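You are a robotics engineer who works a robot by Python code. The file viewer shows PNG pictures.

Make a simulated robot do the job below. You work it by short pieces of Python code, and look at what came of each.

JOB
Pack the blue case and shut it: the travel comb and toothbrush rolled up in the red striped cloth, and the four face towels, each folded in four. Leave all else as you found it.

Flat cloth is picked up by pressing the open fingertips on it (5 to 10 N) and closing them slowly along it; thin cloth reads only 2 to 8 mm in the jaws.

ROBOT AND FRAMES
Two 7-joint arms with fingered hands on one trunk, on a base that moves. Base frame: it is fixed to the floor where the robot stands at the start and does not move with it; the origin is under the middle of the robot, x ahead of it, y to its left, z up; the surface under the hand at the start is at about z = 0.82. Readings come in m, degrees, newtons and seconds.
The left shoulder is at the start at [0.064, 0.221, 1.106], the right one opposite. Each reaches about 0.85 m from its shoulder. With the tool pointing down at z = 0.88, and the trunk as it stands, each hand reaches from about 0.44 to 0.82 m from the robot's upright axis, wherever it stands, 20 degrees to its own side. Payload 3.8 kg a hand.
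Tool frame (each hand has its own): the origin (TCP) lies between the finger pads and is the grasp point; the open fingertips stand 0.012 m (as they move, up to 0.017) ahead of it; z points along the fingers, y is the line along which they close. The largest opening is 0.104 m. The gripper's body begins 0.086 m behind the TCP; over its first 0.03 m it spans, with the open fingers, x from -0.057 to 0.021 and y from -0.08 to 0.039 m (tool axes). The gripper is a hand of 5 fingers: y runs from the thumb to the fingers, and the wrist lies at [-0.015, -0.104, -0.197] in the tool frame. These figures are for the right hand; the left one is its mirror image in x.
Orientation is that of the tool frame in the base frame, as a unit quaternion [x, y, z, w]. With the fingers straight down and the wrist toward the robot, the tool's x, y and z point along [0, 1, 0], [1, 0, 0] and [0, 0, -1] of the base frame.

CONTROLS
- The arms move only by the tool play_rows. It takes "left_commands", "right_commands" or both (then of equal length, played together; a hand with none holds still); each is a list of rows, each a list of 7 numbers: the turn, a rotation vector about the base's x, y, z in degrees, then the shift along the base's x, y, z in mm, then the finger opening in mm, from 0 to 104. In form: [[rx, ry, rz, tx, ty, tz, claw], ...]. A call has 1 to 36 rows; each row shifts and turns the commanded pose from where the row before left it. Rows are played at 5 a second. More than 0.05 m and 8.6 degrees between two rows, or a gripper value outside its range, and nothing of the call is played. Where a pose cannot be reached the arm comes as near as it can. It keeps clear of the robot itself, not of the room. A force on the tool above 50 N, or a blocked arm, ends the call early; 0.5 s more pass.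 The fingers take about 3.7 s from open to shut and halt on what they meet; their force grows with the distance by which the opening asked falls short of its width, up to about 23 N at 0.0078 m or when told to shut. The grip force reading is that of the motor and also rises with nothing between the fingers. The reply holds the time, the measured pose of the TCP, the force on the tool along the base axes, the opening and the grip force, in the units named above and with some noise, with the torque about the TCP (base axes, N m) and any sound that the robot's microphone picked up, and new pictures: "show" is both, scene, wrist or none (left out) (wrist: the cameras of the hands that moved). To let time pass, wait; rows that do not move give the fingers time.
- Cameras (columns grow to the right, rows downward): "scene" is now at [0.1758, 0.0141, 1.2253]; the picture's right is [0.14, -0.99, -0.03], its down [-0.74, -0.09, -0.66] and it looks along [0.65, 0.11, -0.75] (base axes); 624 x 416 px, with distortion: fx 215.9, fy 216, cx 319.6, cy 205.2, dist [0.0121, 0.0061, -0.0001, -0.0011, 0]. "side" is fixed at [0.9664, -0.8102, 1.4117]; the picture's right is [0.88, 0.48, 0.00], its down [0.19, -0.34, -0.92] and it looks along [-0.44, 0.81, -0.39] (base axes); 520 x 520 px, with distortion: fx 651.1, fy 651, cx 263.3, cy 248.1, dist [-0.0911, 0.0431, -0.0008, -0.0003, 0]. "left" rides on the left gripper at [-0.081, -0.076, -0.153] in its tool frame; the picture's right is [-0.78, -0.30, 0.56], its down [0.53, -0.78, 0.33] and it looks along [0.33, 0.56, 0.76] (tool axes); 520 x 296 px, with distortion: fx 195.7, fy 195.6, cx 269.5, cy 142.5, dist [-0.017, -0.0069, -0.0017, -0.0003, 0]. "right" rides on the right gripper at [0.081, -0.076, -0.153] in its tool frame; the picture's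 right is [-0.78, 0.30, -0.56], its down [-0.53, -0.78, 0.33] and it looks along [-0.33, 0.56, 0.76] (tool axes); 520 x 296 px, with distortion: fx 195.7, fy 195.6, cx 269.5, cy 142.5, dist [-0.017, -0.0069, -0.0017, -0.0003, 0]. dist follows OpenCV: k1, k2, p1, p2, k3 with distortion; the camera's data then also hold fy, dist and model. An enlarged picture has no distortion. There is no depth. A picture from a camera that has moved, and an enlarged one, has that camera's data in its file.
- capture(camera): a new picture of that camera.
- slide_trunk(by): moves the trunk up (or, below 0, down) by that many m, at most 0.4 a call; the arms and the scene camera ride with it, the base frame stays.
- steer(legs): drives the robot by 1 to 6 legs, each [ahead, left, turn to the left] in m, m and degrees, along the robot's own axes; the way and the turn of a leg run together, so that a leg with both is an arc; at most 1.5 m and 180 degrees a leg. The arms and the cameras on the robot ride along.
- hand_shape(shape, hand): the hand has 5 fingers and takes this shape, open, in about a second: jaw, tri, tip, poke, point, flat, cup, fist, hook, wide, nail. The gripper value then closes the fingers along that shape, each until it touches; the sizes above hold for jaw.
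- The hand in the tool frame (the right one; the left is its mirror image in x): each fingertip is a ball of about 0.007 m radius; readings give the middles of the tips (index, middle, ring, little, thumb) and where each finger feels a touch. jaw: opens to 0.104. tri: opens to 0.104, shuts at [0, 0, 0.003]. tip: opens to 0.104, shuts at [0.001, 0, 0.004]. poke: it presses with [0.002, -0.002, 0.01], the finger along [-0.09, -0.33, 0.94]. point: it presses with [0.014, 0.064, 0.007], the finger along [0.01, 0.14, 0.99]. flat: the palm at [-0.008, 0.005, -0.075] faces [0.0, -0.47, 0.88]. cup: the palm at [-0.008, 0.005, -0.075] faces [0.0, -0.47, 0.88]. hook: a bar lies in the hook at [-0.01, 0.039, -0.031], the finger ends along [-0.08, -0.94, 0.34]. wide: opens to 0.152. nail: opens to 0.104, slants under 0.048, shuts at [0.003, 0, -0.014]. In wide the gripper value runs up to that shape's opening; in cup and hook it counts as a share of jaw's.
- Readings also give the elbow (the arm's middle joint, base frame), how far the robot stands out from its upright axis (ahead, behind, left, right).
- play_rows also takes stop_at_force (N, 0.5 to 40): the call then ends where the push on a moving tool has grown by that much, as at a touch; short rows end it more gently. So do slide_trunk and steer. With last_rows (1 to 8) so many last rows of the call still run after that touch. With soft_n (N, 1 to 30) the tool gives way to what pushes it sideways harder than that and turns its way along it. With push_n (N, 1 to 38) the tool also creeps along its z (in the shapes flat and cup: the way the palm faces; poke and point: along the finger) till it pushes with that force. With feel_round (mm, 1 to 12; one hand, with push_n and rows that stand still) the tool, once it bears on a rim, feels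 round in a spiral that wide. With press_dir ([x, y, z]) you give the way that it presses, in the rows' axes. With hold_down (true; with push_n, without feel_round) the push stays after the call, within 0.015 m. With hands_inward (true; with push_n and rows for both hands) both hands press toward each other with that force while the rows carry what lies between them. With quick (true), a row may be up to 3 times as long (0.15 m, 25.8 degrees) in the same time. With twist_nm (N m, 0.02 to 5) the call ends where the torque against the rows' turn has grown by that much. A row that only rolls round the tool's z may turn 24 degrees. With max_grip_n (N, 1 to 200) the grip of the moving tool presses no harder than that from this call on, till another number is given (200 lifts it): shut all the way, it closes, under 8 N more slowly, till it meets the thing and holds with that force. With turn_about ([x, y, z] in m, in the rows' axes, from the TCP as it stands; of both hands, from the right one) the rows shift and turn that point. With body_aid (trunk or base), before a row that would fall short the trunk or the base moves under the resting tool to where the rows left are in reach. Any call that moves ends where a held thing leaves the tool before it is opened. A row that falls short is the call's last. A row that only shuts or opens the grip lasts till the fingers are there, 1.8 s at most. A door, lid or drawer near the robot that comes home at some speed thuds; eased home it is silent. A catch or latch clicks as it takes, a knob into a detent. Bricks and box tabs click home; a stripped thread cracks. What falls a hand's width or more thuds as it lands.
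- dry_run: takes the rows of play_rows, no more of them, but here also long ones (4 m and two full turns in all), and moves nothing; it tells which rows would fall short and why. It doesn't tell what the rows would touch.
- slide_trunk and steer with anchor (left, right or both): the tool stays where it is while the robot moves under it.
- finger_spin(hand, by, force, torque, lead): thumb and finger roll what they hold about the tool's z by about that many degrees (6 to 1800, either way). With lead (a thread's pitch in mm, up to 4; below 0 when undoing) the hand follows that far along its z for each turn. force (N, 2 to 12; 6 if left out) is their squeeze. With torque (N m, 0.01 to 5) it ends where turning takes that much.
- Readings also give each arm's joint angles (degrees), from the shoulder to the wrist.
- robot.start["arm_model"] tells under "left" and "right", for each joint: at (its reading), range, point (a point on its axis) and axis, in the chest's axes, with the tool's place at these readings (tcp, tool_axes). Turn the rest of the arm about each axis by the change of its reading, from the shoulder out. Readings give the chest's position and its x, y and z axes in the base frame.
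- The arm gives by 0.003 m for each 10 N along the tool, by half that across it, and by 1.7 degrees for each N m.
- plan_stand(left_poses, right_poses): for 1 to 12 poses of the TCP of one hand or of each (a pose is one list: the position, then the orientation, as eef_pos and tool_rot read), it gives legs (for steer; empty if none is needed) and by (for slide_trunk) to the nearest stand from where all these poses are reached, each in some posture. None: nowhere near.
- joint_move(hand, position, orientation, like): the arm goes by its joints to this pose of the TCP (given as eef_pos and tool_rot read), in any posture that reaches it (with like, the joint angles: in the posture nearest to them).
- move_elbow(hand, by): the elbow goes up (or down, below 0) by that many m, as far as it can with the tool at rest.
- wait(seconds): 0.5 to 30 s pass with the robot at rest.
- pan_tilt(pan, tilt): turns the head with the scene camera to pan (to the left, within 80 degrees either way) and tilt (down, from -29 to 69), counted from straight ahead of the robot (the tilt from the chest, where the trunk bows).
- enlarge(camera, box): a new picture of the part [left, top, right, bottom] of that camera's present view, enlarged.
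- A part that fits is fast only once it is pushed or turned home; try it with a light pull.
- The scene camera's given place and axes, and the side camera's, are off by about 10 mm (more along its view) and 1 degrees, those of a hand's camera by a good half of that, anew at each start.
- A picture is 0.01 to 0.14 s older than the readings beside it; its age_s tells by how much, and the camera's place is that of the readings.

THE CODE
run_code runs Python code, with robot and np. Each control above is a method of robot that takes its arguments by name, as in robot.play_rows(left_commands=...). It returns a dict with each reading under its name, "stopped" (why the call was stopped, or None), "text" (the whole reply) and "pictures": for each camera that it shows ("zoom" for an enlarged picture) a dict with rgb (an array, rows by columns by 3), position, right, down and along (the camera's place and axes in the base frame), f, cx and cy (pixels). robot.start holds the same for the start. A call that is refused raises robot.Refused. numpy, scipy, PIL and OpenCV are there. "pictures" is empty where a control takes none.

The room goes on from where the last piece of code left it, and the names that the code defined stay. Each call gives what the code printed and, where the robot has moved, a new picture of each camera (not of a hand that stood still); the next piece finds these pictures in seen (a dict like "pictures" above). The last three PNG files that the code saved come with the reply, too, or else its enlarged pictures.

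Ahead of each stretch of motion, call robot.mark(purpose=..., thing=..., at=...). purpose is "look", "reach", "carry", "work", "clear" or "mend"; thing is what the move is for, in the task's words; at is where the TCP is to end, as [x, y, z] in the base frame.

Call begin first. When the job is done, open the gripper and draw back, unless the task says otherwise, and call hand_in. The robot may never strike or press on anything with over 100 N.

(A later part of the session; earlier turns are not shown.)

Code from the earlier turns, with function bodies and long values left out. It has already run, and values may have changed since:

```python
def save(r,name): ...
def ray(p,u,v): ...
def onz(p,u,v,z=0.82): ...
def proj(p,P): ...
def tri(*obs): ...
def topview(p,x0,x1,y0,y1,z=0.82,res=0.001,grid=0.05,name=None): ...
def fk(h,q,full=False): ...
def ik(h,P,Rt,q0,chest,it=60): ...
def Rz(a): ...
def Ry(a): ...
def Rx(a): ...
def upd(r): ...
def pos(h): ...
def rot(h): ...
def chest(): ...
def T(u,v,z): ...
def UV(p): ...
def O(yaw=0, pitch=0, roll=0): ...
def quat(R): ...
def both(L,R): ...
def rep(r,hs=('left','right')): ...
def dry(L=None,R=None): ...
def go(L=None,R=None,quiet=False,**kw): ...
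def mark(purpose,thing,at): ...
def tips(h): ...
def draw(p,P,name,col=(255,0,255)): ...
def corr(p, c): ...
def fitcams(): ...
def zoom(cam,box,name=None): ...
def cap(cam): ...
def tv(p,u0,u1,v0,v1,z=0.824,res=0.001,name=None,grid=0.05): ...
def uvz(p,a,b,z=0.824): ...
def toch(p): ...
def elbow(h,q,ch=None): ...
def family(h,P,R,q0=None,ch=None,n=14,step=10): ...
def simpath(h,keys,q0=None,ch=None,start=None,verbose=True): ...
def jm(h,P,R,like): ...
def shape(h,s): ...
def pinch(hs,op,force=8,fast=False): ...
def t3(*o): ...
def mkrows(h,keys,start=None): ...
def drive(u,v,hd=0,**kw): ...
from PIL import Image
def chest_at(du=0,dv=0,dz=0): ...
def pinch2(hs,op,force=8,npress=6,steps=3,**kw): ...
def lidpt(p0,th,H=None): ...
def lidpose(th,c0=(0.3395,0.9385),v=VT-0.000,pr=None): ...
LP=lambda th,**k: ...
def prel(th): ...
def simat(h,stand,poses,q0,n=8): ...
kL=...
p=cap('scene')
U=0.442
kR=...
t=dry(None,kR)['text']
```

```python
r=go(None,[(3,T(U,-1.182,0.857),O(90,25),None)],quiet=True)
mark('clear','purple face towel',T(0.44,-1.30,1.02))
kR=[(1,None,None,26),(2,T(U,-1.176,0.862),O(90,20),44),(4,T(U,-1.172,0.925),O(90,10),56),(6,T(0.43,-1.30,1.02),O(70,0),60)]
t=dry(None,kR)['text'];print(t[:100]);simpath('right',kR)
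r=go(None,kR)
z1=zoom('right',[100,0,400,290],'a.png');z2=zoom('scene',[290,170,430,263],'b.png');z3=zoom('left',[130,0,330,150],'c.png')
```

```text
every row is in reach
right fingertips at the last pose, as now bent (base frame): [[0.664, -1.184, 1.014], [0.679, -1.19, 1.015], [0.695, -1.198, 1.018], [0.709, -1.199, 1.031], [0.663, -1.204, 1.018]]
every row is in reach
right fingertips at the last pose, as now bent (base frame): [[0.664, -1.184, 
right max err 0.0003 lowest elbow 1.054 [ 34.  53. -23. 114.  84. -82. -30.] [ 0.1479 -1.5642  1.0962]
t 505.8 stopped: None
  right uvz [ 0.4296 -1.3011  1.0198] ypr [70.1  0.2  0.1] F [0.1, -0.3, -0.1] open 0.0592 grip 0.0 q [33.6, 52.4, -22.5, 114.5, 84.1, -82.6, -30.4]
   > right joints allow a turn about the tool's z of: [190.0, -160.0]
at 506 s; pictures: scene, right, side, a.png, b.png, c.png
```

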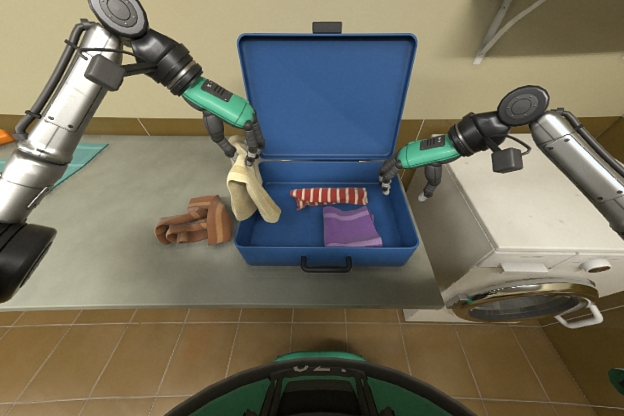

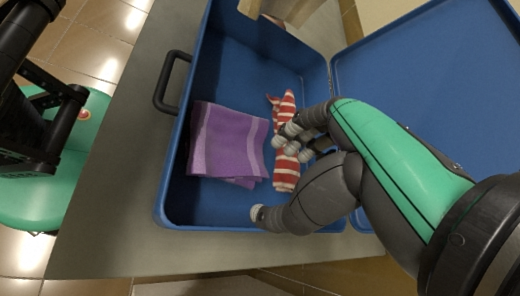

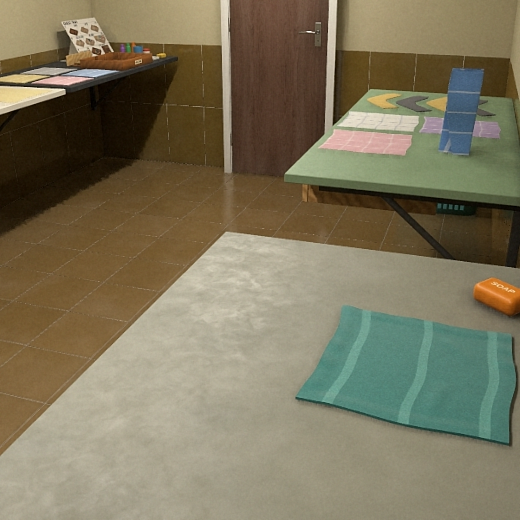

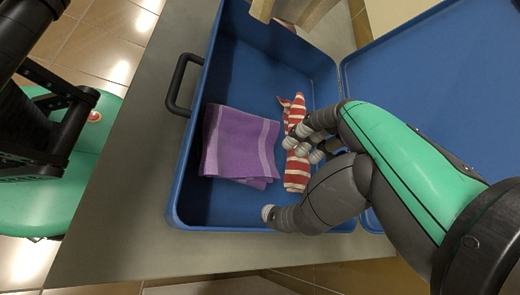

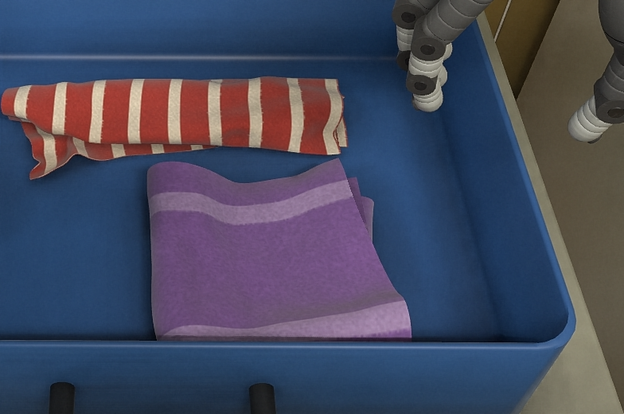

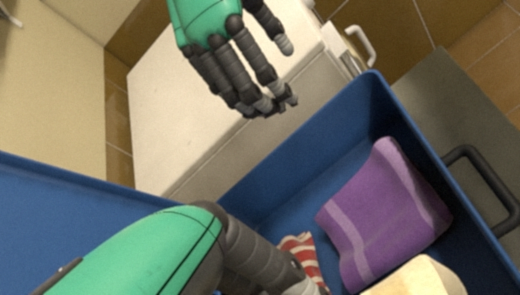

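```python
p=cap('right');tv(p,0.33,0.70,-1.37,-0.90,z=0.85,res=0.0006,name='c.png')
mark('carry','yellow face towel',T(0.442,-1.08,0.86))
kL=[(4,T(U,-0.996,1.035),O(-90,6),None),(4,T(U,-1.003,0.978),O(-90,14),None),(4,T(U,-1.040,0.940),O(-90,21),None),(4,T(U,-1.082,0.895),O(-90,25),None),(3,T(U,-1.102,0.868),O(-90,25),None),(3,T(U,-1.076,0.857),None,None)]
t=dry(kL,None)['text'];print(t[:100]);simpath('left',kL)
if t.startswith('every row'):
    r=go(kL,None)
    z1=zoom('left',[120,30,420,290],'a.png');z2=zoom('scene',[230,170,370,263],'b.png')
```

```text
every row is in reach
left fingertips at the last pose, as now bent (base frame): [[0.635, -0.985, 0.849], [0.649, -0.98, 0.85], [0.664, -0.973, 0.856], [0.68, -0.977, 0.866], [0.633, -0.968, 0.86]]
every row is in reach
left fingertips at the last pose, as now bent (base frame): [[0.635, -0.985, 0
left max err 0.0003 lowest elbow 1.061 [ 50.  21. -61.  87.  57. -87. -37.] [ 0.2412 -0.8168  1.0612]
t 511.3 stopped: None
  left uvz [ 0.4423 -1.0773  0.8575] ypr [-89.9  24.7   0.3] F [0.3, -1.8, 1.1] open 0.0045 grip 23.1 q [49.7, 20.8, -60.0, 87.4, 56.5, -87.1, -37.1]
   > left joints allow a turn about the tool's z of: [80.0, -140.0]
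at 511 s; pictures: scene, left, side, c.png, a.png, b.png
```

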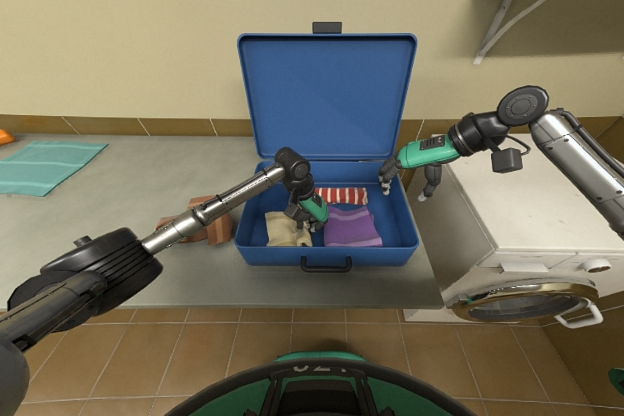

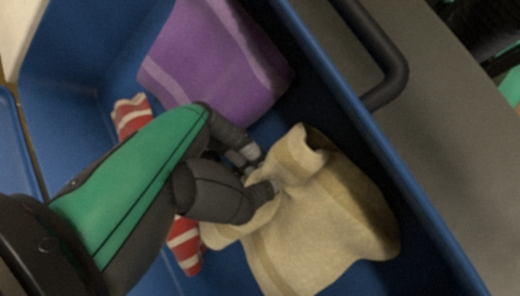

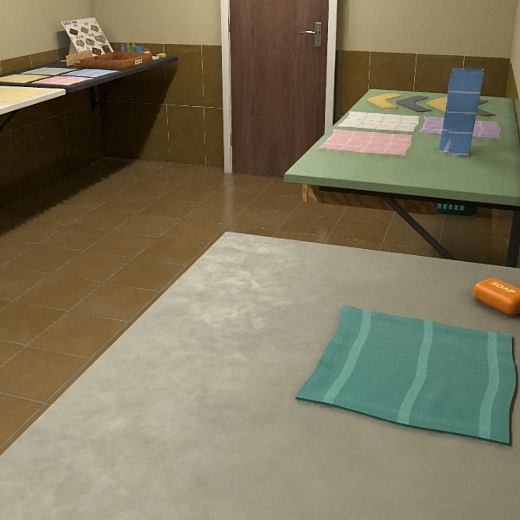

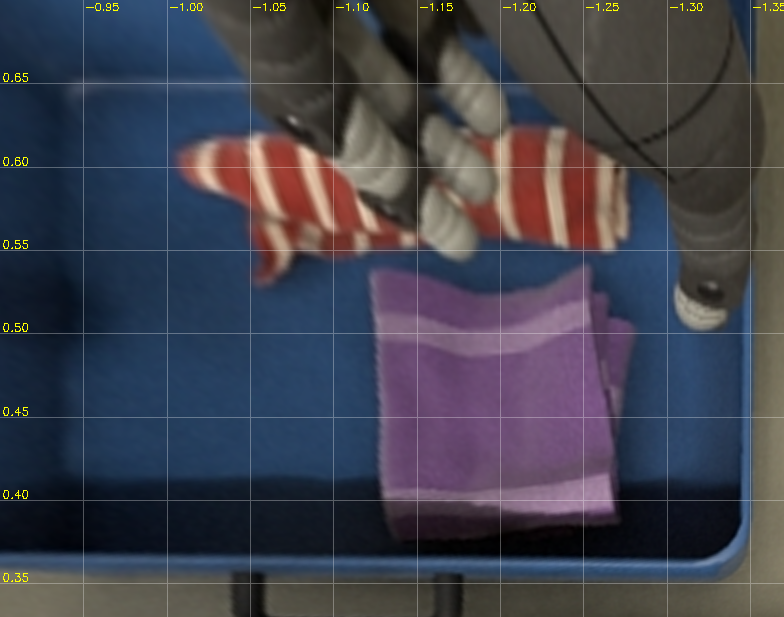

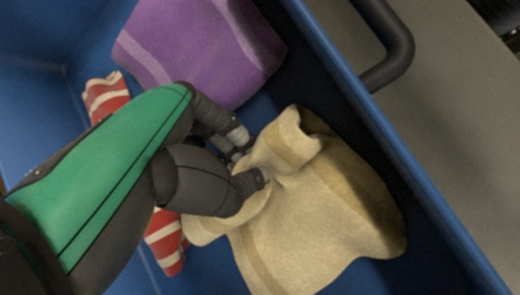

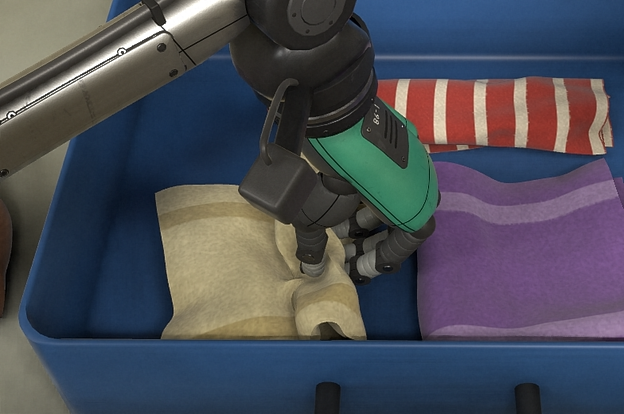

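```python
r=go([(3,T(U,-1.100,0.862),O(-90,22),None)],None,quiet=True)
mark('clear','yellow face towel',T(0.44,-0.97,1.02))
kL=[(1,None,None,24),(2,T(U,-1.103,0.872),O(-90,16),40),(4,T(U,-1.103,0.935),O(-90,8),54),(7,T(0.44,-0.97,1.02),O(-45,-2),60)]
t=dry(kL,None)['text'];print(t[:100]);simpath('left',kL)
r=go(kL,None)
z1=zoom('left',[100,0,400,290],'a.png');z2=zoom('scene',[235,160,425,286],'b.png')
p=cap('scene');tv(p,0.33,0.70,-1.37,-0.90,z=0.85,res=0.0006,name='c.png')
```

```text
every row is in reach
left fingertips at the last pose, as now bent (base frame): [[0.622, -0.88, 1.017], [0.628, -0.866, 1.017], [0.633, -0.85, 1.021], [0.643, -0.839, 1.033], [0.608, -0.868, 1.019]]
every row is in reach
left fingertips at the last pose, as now bent (base frame): [[0.622, -0.88, 1.
left max err 0.0003 lowest elbow 1.054 [ 32.  50. -25. 123.  64. -77.   1.] [ 0.1435 -0.6834  1.0819]
t 516.2 stopped: None
  left uvz [ 0.4398 -0.9706  1.0202] ypr [-45.   -2.3  -0.1] F [-0.1, -0.5, 0.1] open 0.0592 grip 0.0 q [32.3, 50.3, -25.9, 123.3, 64.1, -76.0, 1.1]
   > left joints allow a turn about the tool's z of: [180.0, -70.0]
at 516 s; pictures: scene, left, side, a.png, b.png, c.png
```

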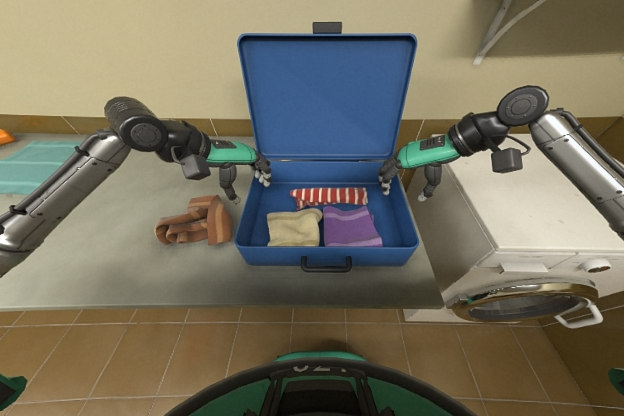

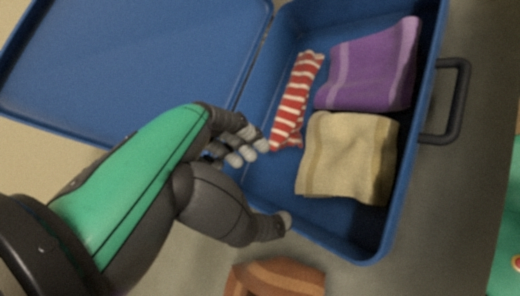

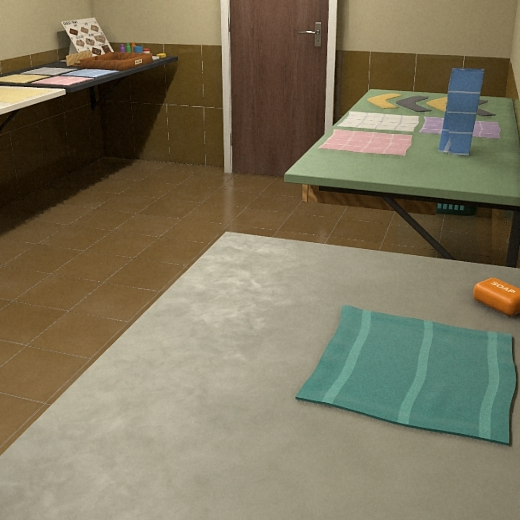

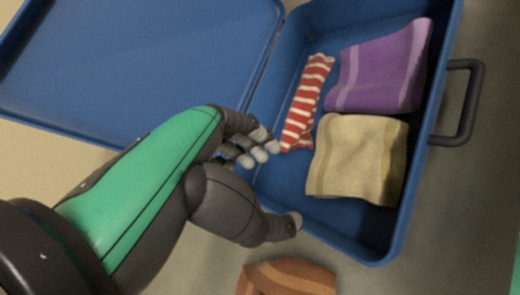

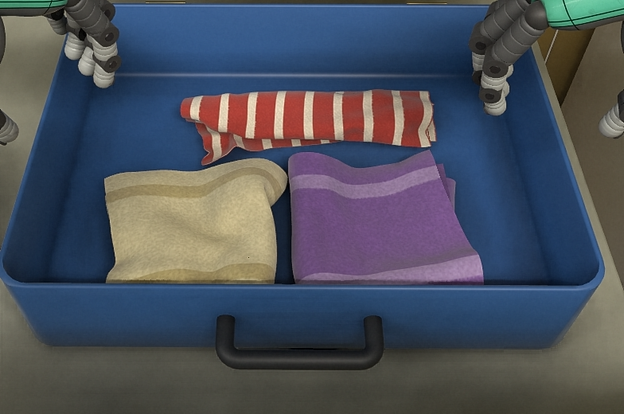

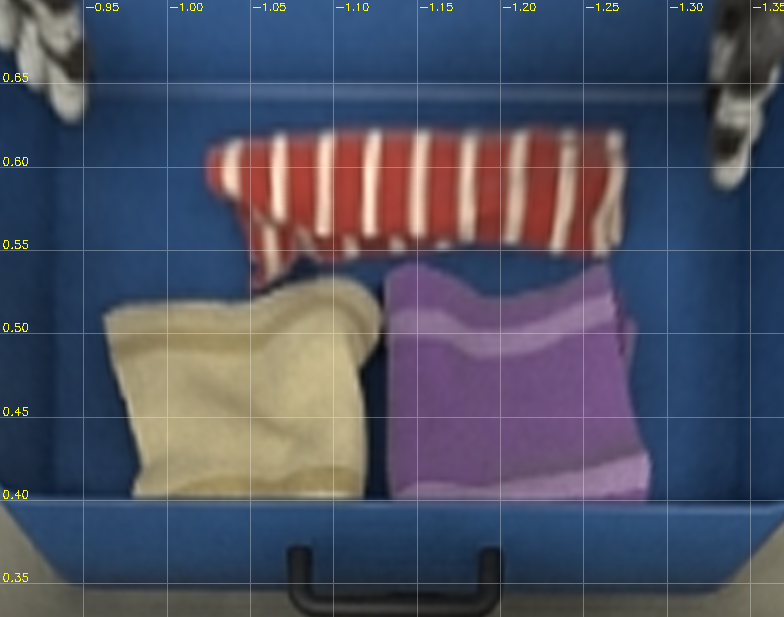

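```python
zo1=zoom('scene',[148,188,240,252],'a.png')
zo2=zoom('left',[190,240,340,296],'b.png')
Image.fromarray(zo1['rgb']).resize((1248,828),Image.BICUBIC).save('a.png')
p=cap('scene');tv(p,0.38,0.66,-0.92,-0.60,z=0.835,res=0.0004,grid=0.02,name='c.png')
```

```text
at 516 s; pictures: b.png, a.png, c.png
```

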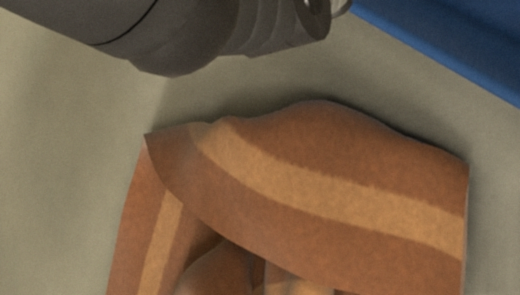

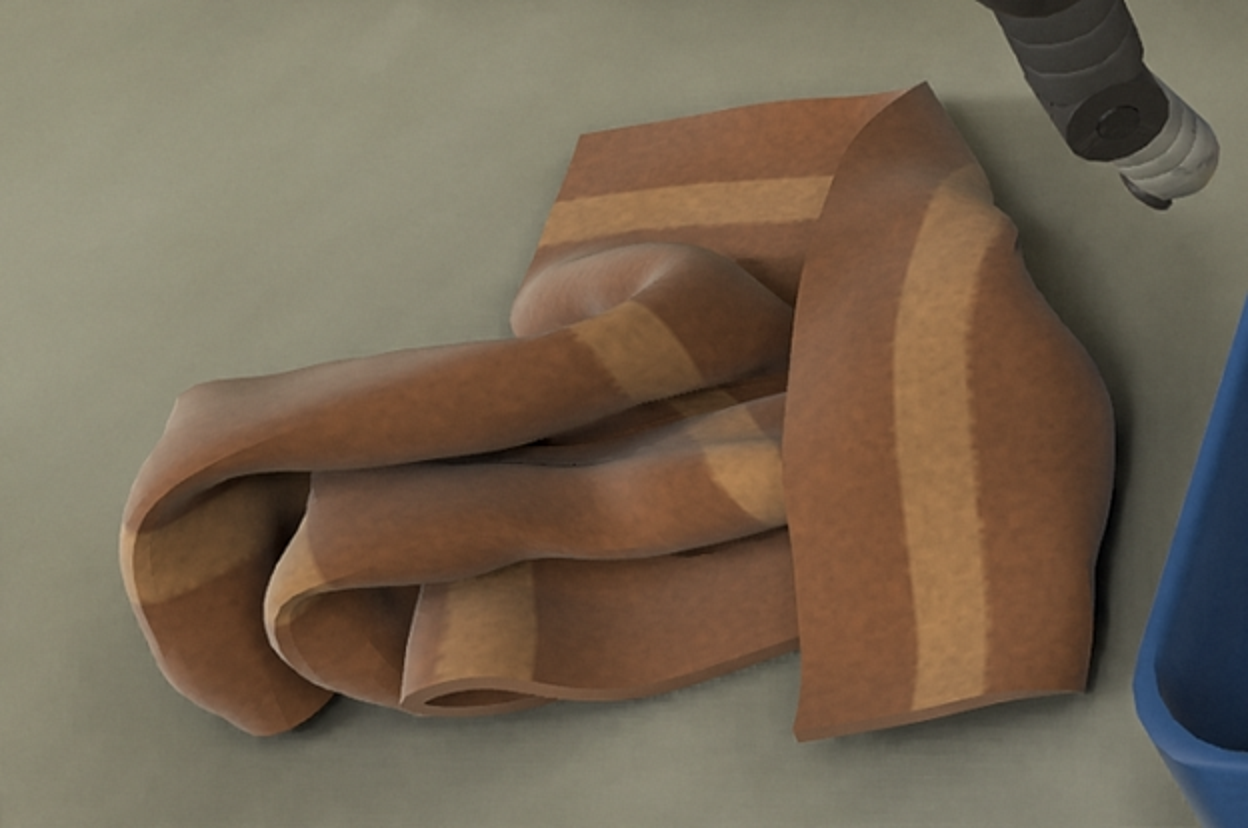

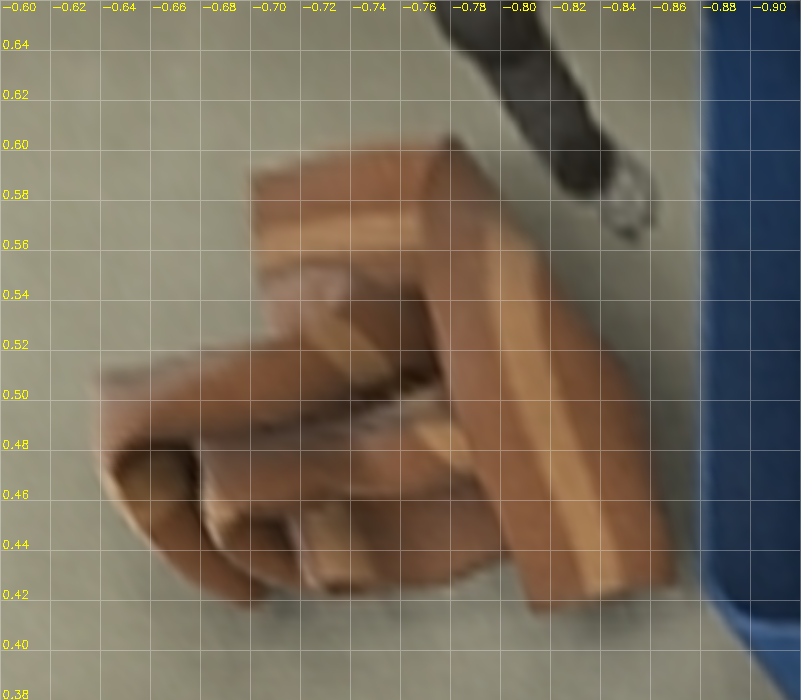

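```python
mark('reach','orange face towel',T(0.577,-0.735,0.836))
drive(0.035,-0.655,0)
zo3=zoom('scene',[315,190,425,270],'a.png');Image.fromarray(zo3['rgb']).resize((1248,828),Image.BICUBIC).save('a.png')
p=cap('scene');tv(p,0.38,0.66,-0.92,-0.60,z=0.827,res=0.0004,grid=0.02,name='c.png')
p=cap('right');Image.fromarray(p['rgb']).resize((1040,592),Image.BICUBIC).save('b.png')
```

```text
t 519.7 stopped: None
  left uvz [ 0.4762 -0.5026  1.0204] ypr [-45.4  -2.3  -0. ] F [-0.3, -0.2, -0.2] open 0.0592 grip 0.0 q [32.4, 50.3, -25.9, 123.3, 64.1, -76.2, 1.1]
  right uvz [ 0.4643 -0.8326  1.0195] ypr [69.8  0.2  0.1] F [0.1, -0.1, -0.1] open 0.0592 grip 0.0 q [33.8, 52.2, -22.6, 114.3, 84.0, -82.7, -30.5]
robot uv [ 0.033  -0.6485] hd 0.2 [0.51, 0.36, 0.52, 0.52]
at 520 s; pictures: scene, right, left, side, a.png, c.png, b.png
```

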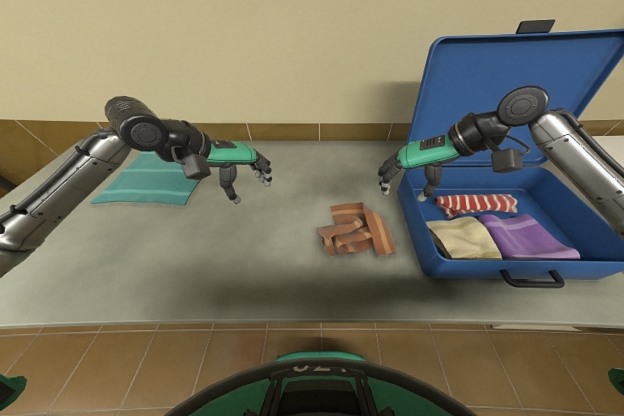

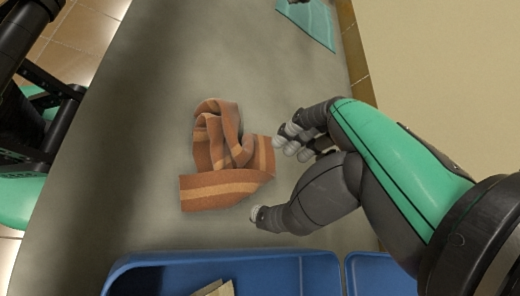

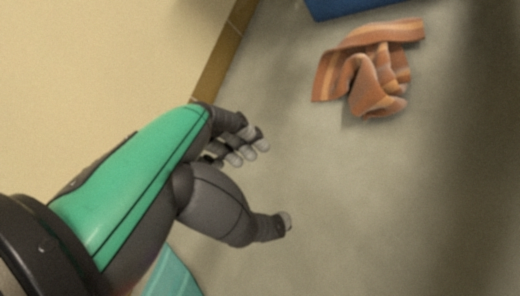

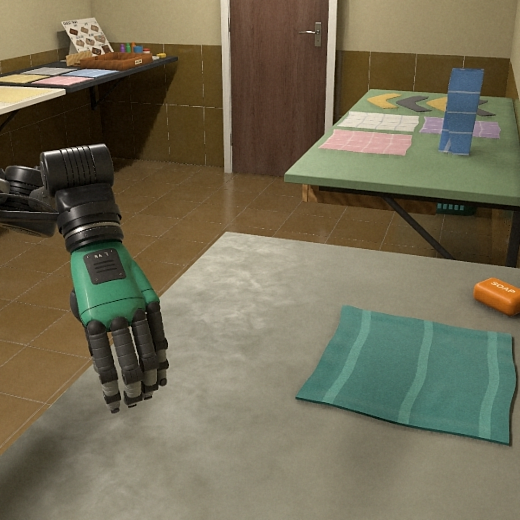

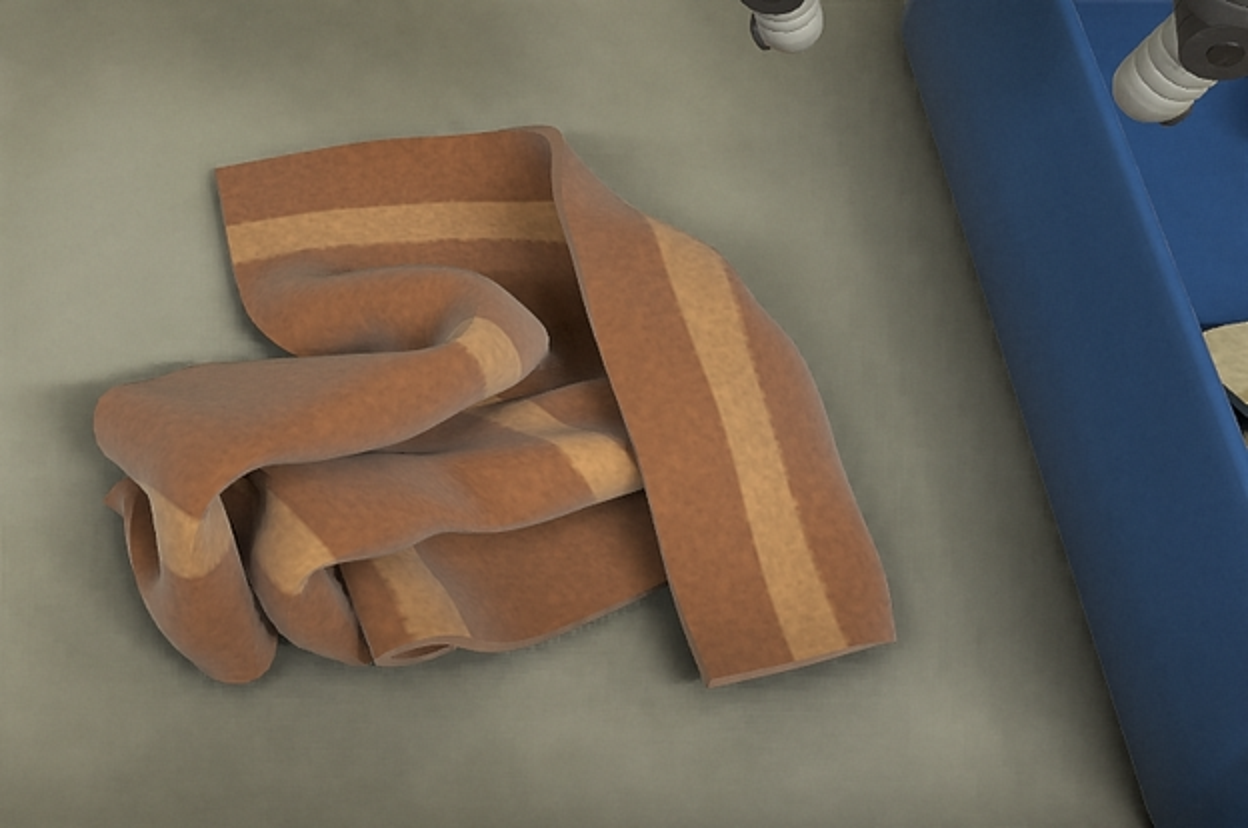

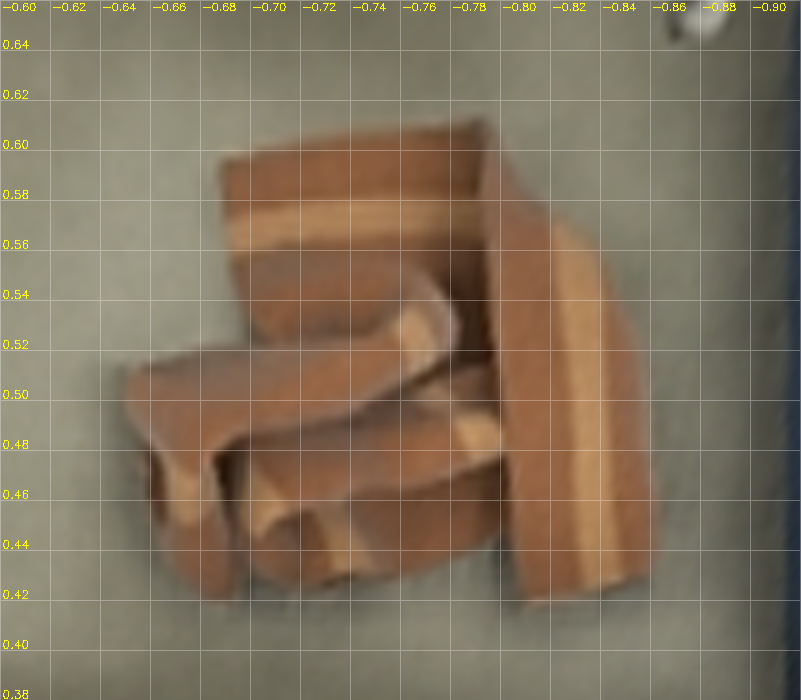

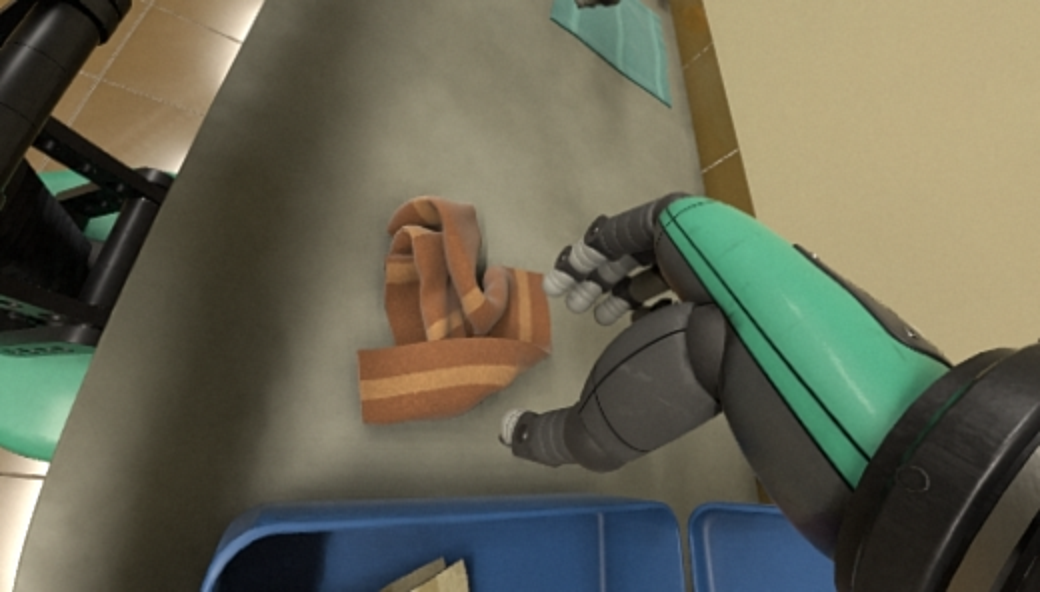

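```python
print('B',t3((zo1,797/2,741/2),(zo3,708/2,686/2)),'A',t3((zo1,580/2,135/2),(zo3,217/2,169/2)))
GA=(0.583,-0.733);RA=O(-82,-0.5)
kL=[(7,T(0.560,-0.680,0.925),O(-76,-1),48),(3,T(0.582,-0.731,0.868),RA,46),(3,T(*GA,0.838),None,46)]
kR=[(7,T(0.400,-0.885,1.03),O(60,-5),60),(6,T(0.385,-0.895,1.03),None,60)]
t=dry(kL,kR)['text'];print(t[:300]);simpath('left',kL)
t2=dry(kL,None)['text'];print(t2[:300])
```

```text
B (array([ 0.4161, -0.8101,  0.8284]), [0.0006, 0.0006]) A (array([ 0.5995, -0.6904,  0.8213]), [0.0007, 0.0007])
every row is in reach
left fingertips at the last pose, as now bent (base frame): [[0.716, -0.649, 0.835], [0.732, -0.642, 0.835], [0.749, -0.638, 0.839], [0.764, -0.636, 0.851], [0.698, -0.576, 0.835]]
right fingertips at the last pose, as now bent (base frame): [[0.553, -0.771, 1.029], [0.569, -0.776, 1.029], [0.585, -0.781, 1.033], [0.599, -0.785, 1.045], [0.534, -0.843, 1.024]]
every row is in reach
left fingertips at the last pose, as now bent (base frame): [[0.716, -0.649, 0.835], [0.732, -0.642, 0.835], [0.749, -0.638, 0.839], [0.764, -0.636, 0.851], [0.698, -0.576, 0.835]]
right fingertips at the last pose, as now bent (base frame): [[0.553, -0.771, 1.029], [0.569, -0.
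left max err 0.0003 lowest elbow 1.061 [ 56.  -1. -51.  45.  68. -62. -56.] [ 0.3042 -0.4564  1.0797]
every row is in reach
left fingertips at the last pose, as now bent (base frame): [[0.716, -0.649, 0.835], [0.732, -0.642, 0.835], [0.749, -0.638, 0.839], [0.764, -0.636, 0.851], [0.698, -0.576, 0.835]]
every row is in reach
left fingertips at the last pose, as now bent (base frame): [[0.716, -0.649, 0.835], [0.732, -0.642, 0.835], [0.749, -0.638, 0.839], [0.764, -0.636, 0.851], [0.698, -0.576, 0.835]]
at 520 s; pictures: scene, side
```

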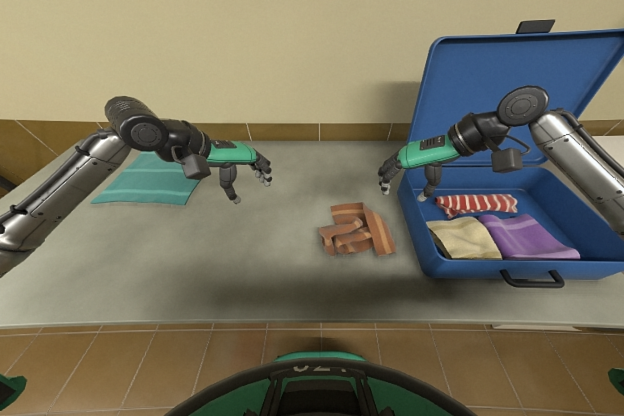

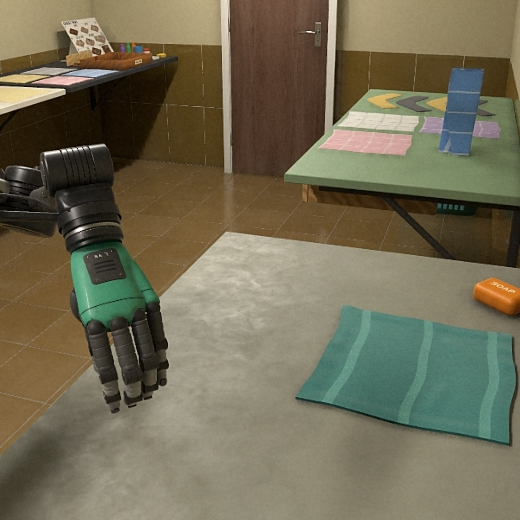

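```python
r=go(kL,None)
mark('work','orange face towel (shake it open)',T(*GA,0.834))
r=pinch2(('left',),46,8,npress=5,steps=3)
z1=zoom('left',[170,80,370,250],'a.png');z2=zoom('scene',[315,180,425,260],'b.png');z3=zoom('right',[180,90,330,220],'c.png')
```

```text
t 522.7 stopped: None
  left uvz [ 0.5828 -0.7344  0.8382] ypr [-82.2  -0.6   0.1] F [-0.6, -0.4, 0.4] open 0.0461 grip 0.0 q [55.1, -1.2, -50.0, 45.7, 67.1, -62.8, -56.4]
   > left joints allow a turn about the tool's z of: [10.0, -90.0]
t 524.2 stopped: None
  left uvz [ 0.5831 -0.7349  0.8359] ypr [-82.   -0.9   0.3] F [-1.1, 0.2, 7.8] open 0.0461 grip 0.1 q [55.1, -1.6, -49.8, 44.6, 67.3, -62.2, -57.2]
   > left_mean force: [-1.25, -0.11, 5.85]
   > right_mean force: [0.0, -0.04, 0.1]
   > left joints allow a turn about the tool's z of: [10.0, -90.0]
t 526.5 stopped: None
  left uvz [ 0.5843 -0.7357  0.8354] ypr [-82.   -1.1   0.3] F [1.1, -0.7, 9.6] open 0.0118 grip 22.7 q [55.1, -1.8, -49.6, 44.2, 67.4, -62.0, -57.6]
   > left_mean force: [0.06, -1.12, 7.71]
   > right_mean force: [0.04, 0.05, 0.08]
   > left joints allow a turn about the tool's z of: [10.0, -90.0]
at 527 s; pictures: scene, left, side, a.png, b.png, c.png
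```

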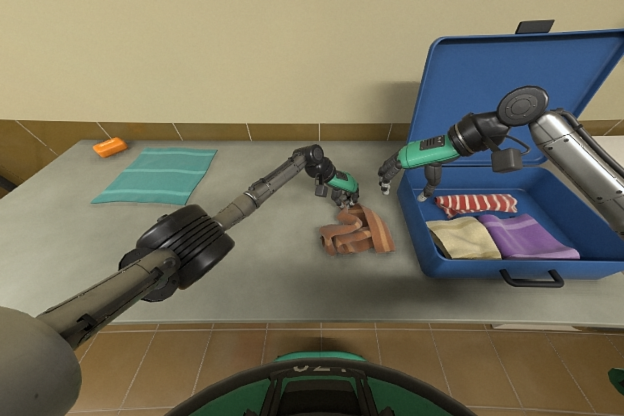

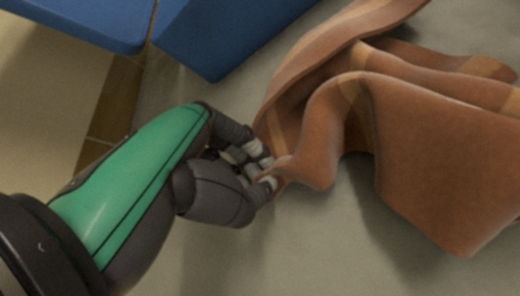

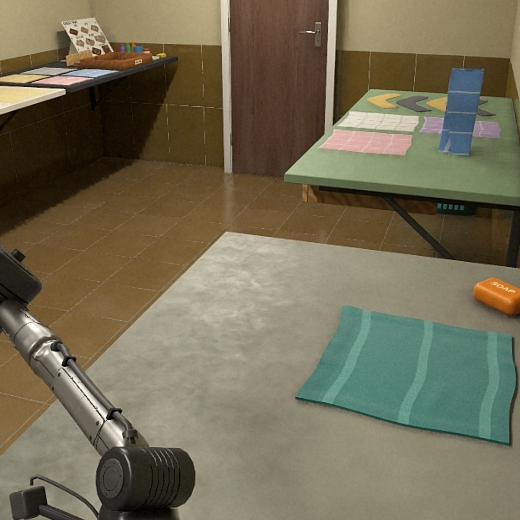

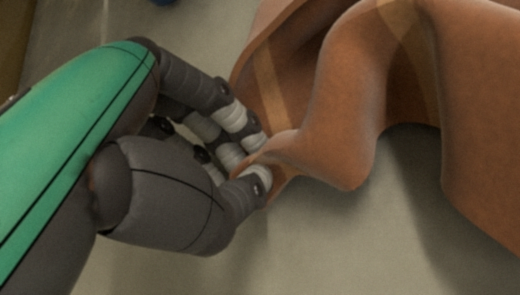

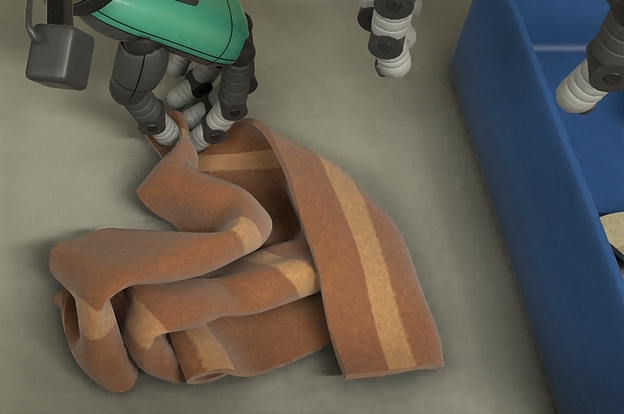

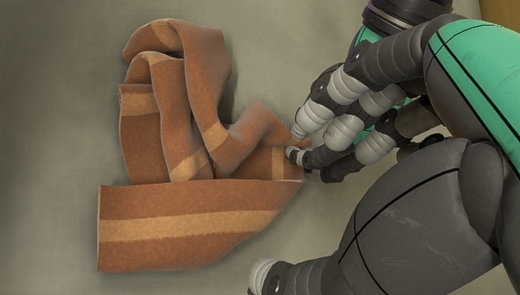

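```python
kL=[(3,T(0.584,-0.728,0.868),None,None),(7,T(0.560,-0.670,1.03),O(-80,-8),None),(9,T(0.520,-0.630,1.235),O(-78,-28),None)]
t=dry(kL,None)['text'];print(t[:300]);simpath('left',kL)
if t.startswith('every row'):
    r=go(kL,None)
    z2=zoom('scene',[200,20,460,260],'b.png');z3=zoom('right',[100,0,400,150],'c.png')
    Image.fromarray(z2['rgb']).resize((1248,828),Image.BICUBIC).save('b.png')
```

```text
every row is in reach
left fingertips at the last pose, as now bent (base frame): [[0.625, -0.534, 1.233], [0.642, -0.527, 1.233], [0.655, -0.515, 1.233], [0.668, -0.506, 1.245], [0.624, -0.516, 1.229]]
every row is in reach
left fingertips at the last pose, as now bent (base frame): [[0.625, -0.534, 1.233], [0.642, -0.527, 1.233], [0.655, -0.515, 1.233], [0.668, -0.506, 1.245], [0.624, -0.516, 1.229]]
left max err 0.0003 lowest elbow 1.077 [ 61.  23. -22.  98.  88. -83. -24.] [ 0.3065 -0.3263  1.1193]
t 530.8 stopped: None
  left uvz [ 0.5185 -0.6277  1.2301] ypr [-77.8 -27.3  -0.4] F [0.0, -0.4, -0.4] open 0.0026 grip 23.4 q [60.1, 23.1, -21.7, 98.9, 88.2, -83.7, -23.9]
   > left joints allow a turn about the tool's z of: [140.0, -220.0]
at 531 s; pictures: scene, left, side, c.png, b.png
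```

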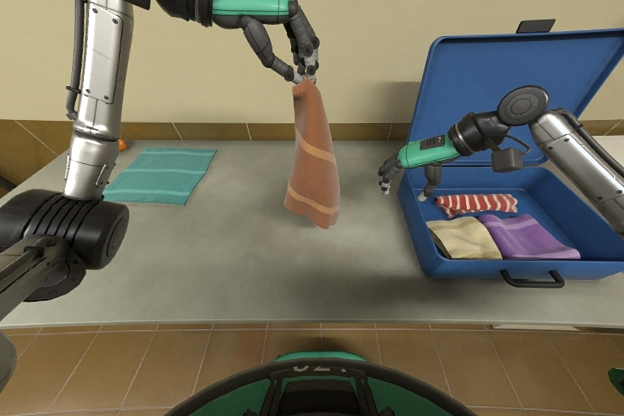

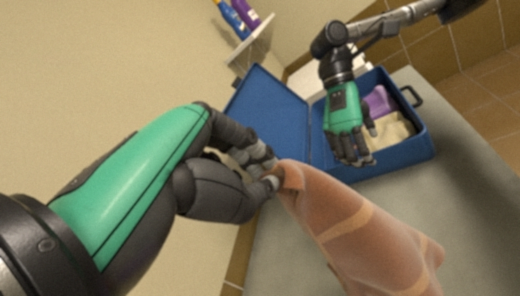

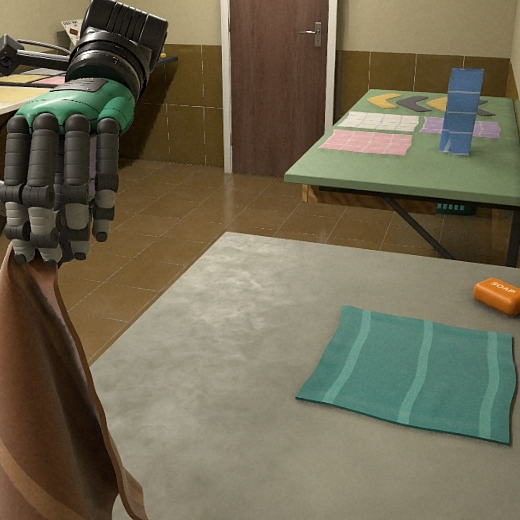

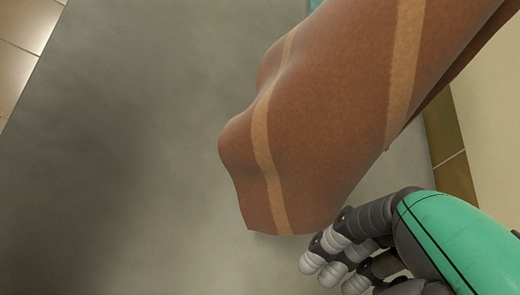

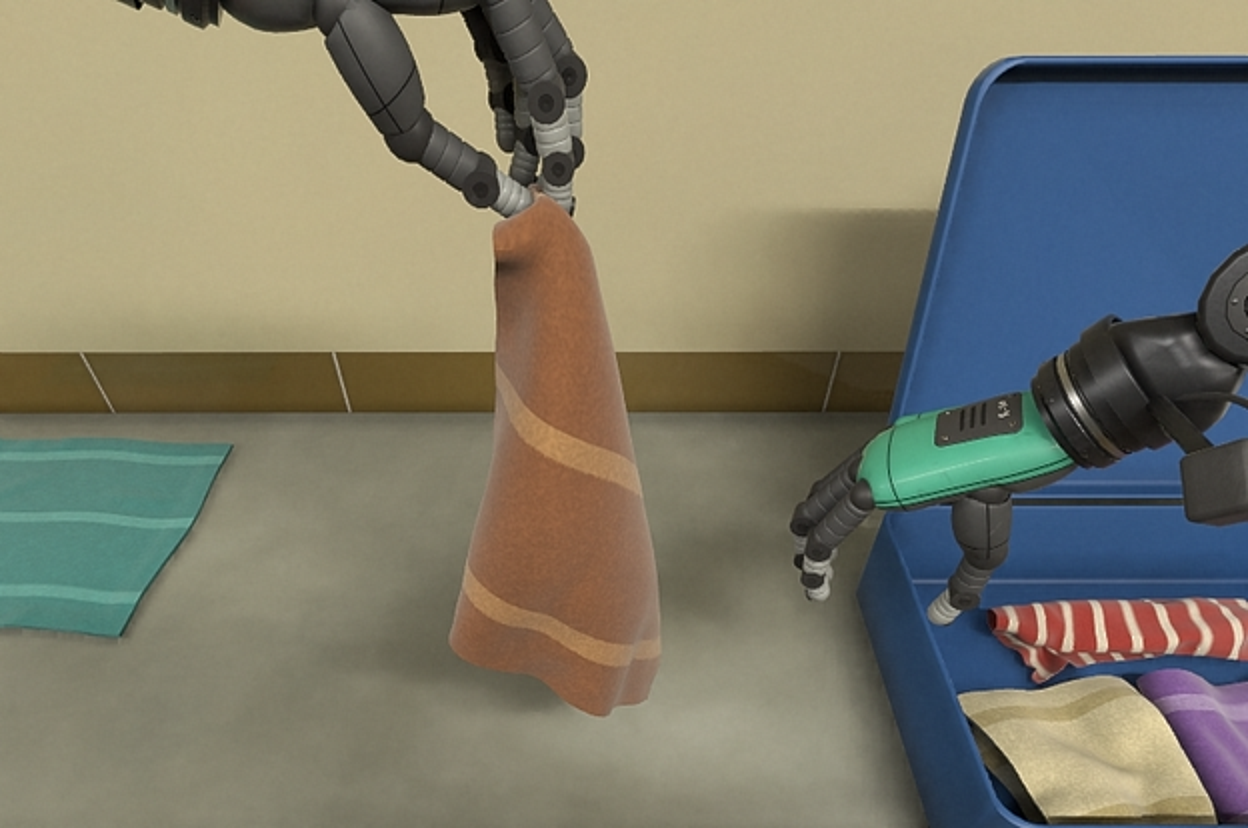

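```python
za=zoom('side',[0,230,200,520],'a.png');zb=zoom('right',[220,0,400,130],'b.png');zc=zoom('left',[250,140,470,296],'c.png')
Image.fromarray(za['rgb']).resize((1040,1040),Image.BICUBIC).save('a.png');Image.fromarray(zb['rgb']).resize((1040,590),Image.BICUBIC).save('b.png');Image.fromarray(zc['rgb']).resize((1040,590),Image.BICUBIC).save('c.png')
print(UV(za['position']),UV(zb['position']),UV(zc['position']))
```

```text
[ 0.7976 -0.9738  1.4079] [ 0.3644 -0.8777  1.1694] [ 0.414  -0.5115  1.3291]
at 534 s; pictures: a.png, b.png, c.png
```

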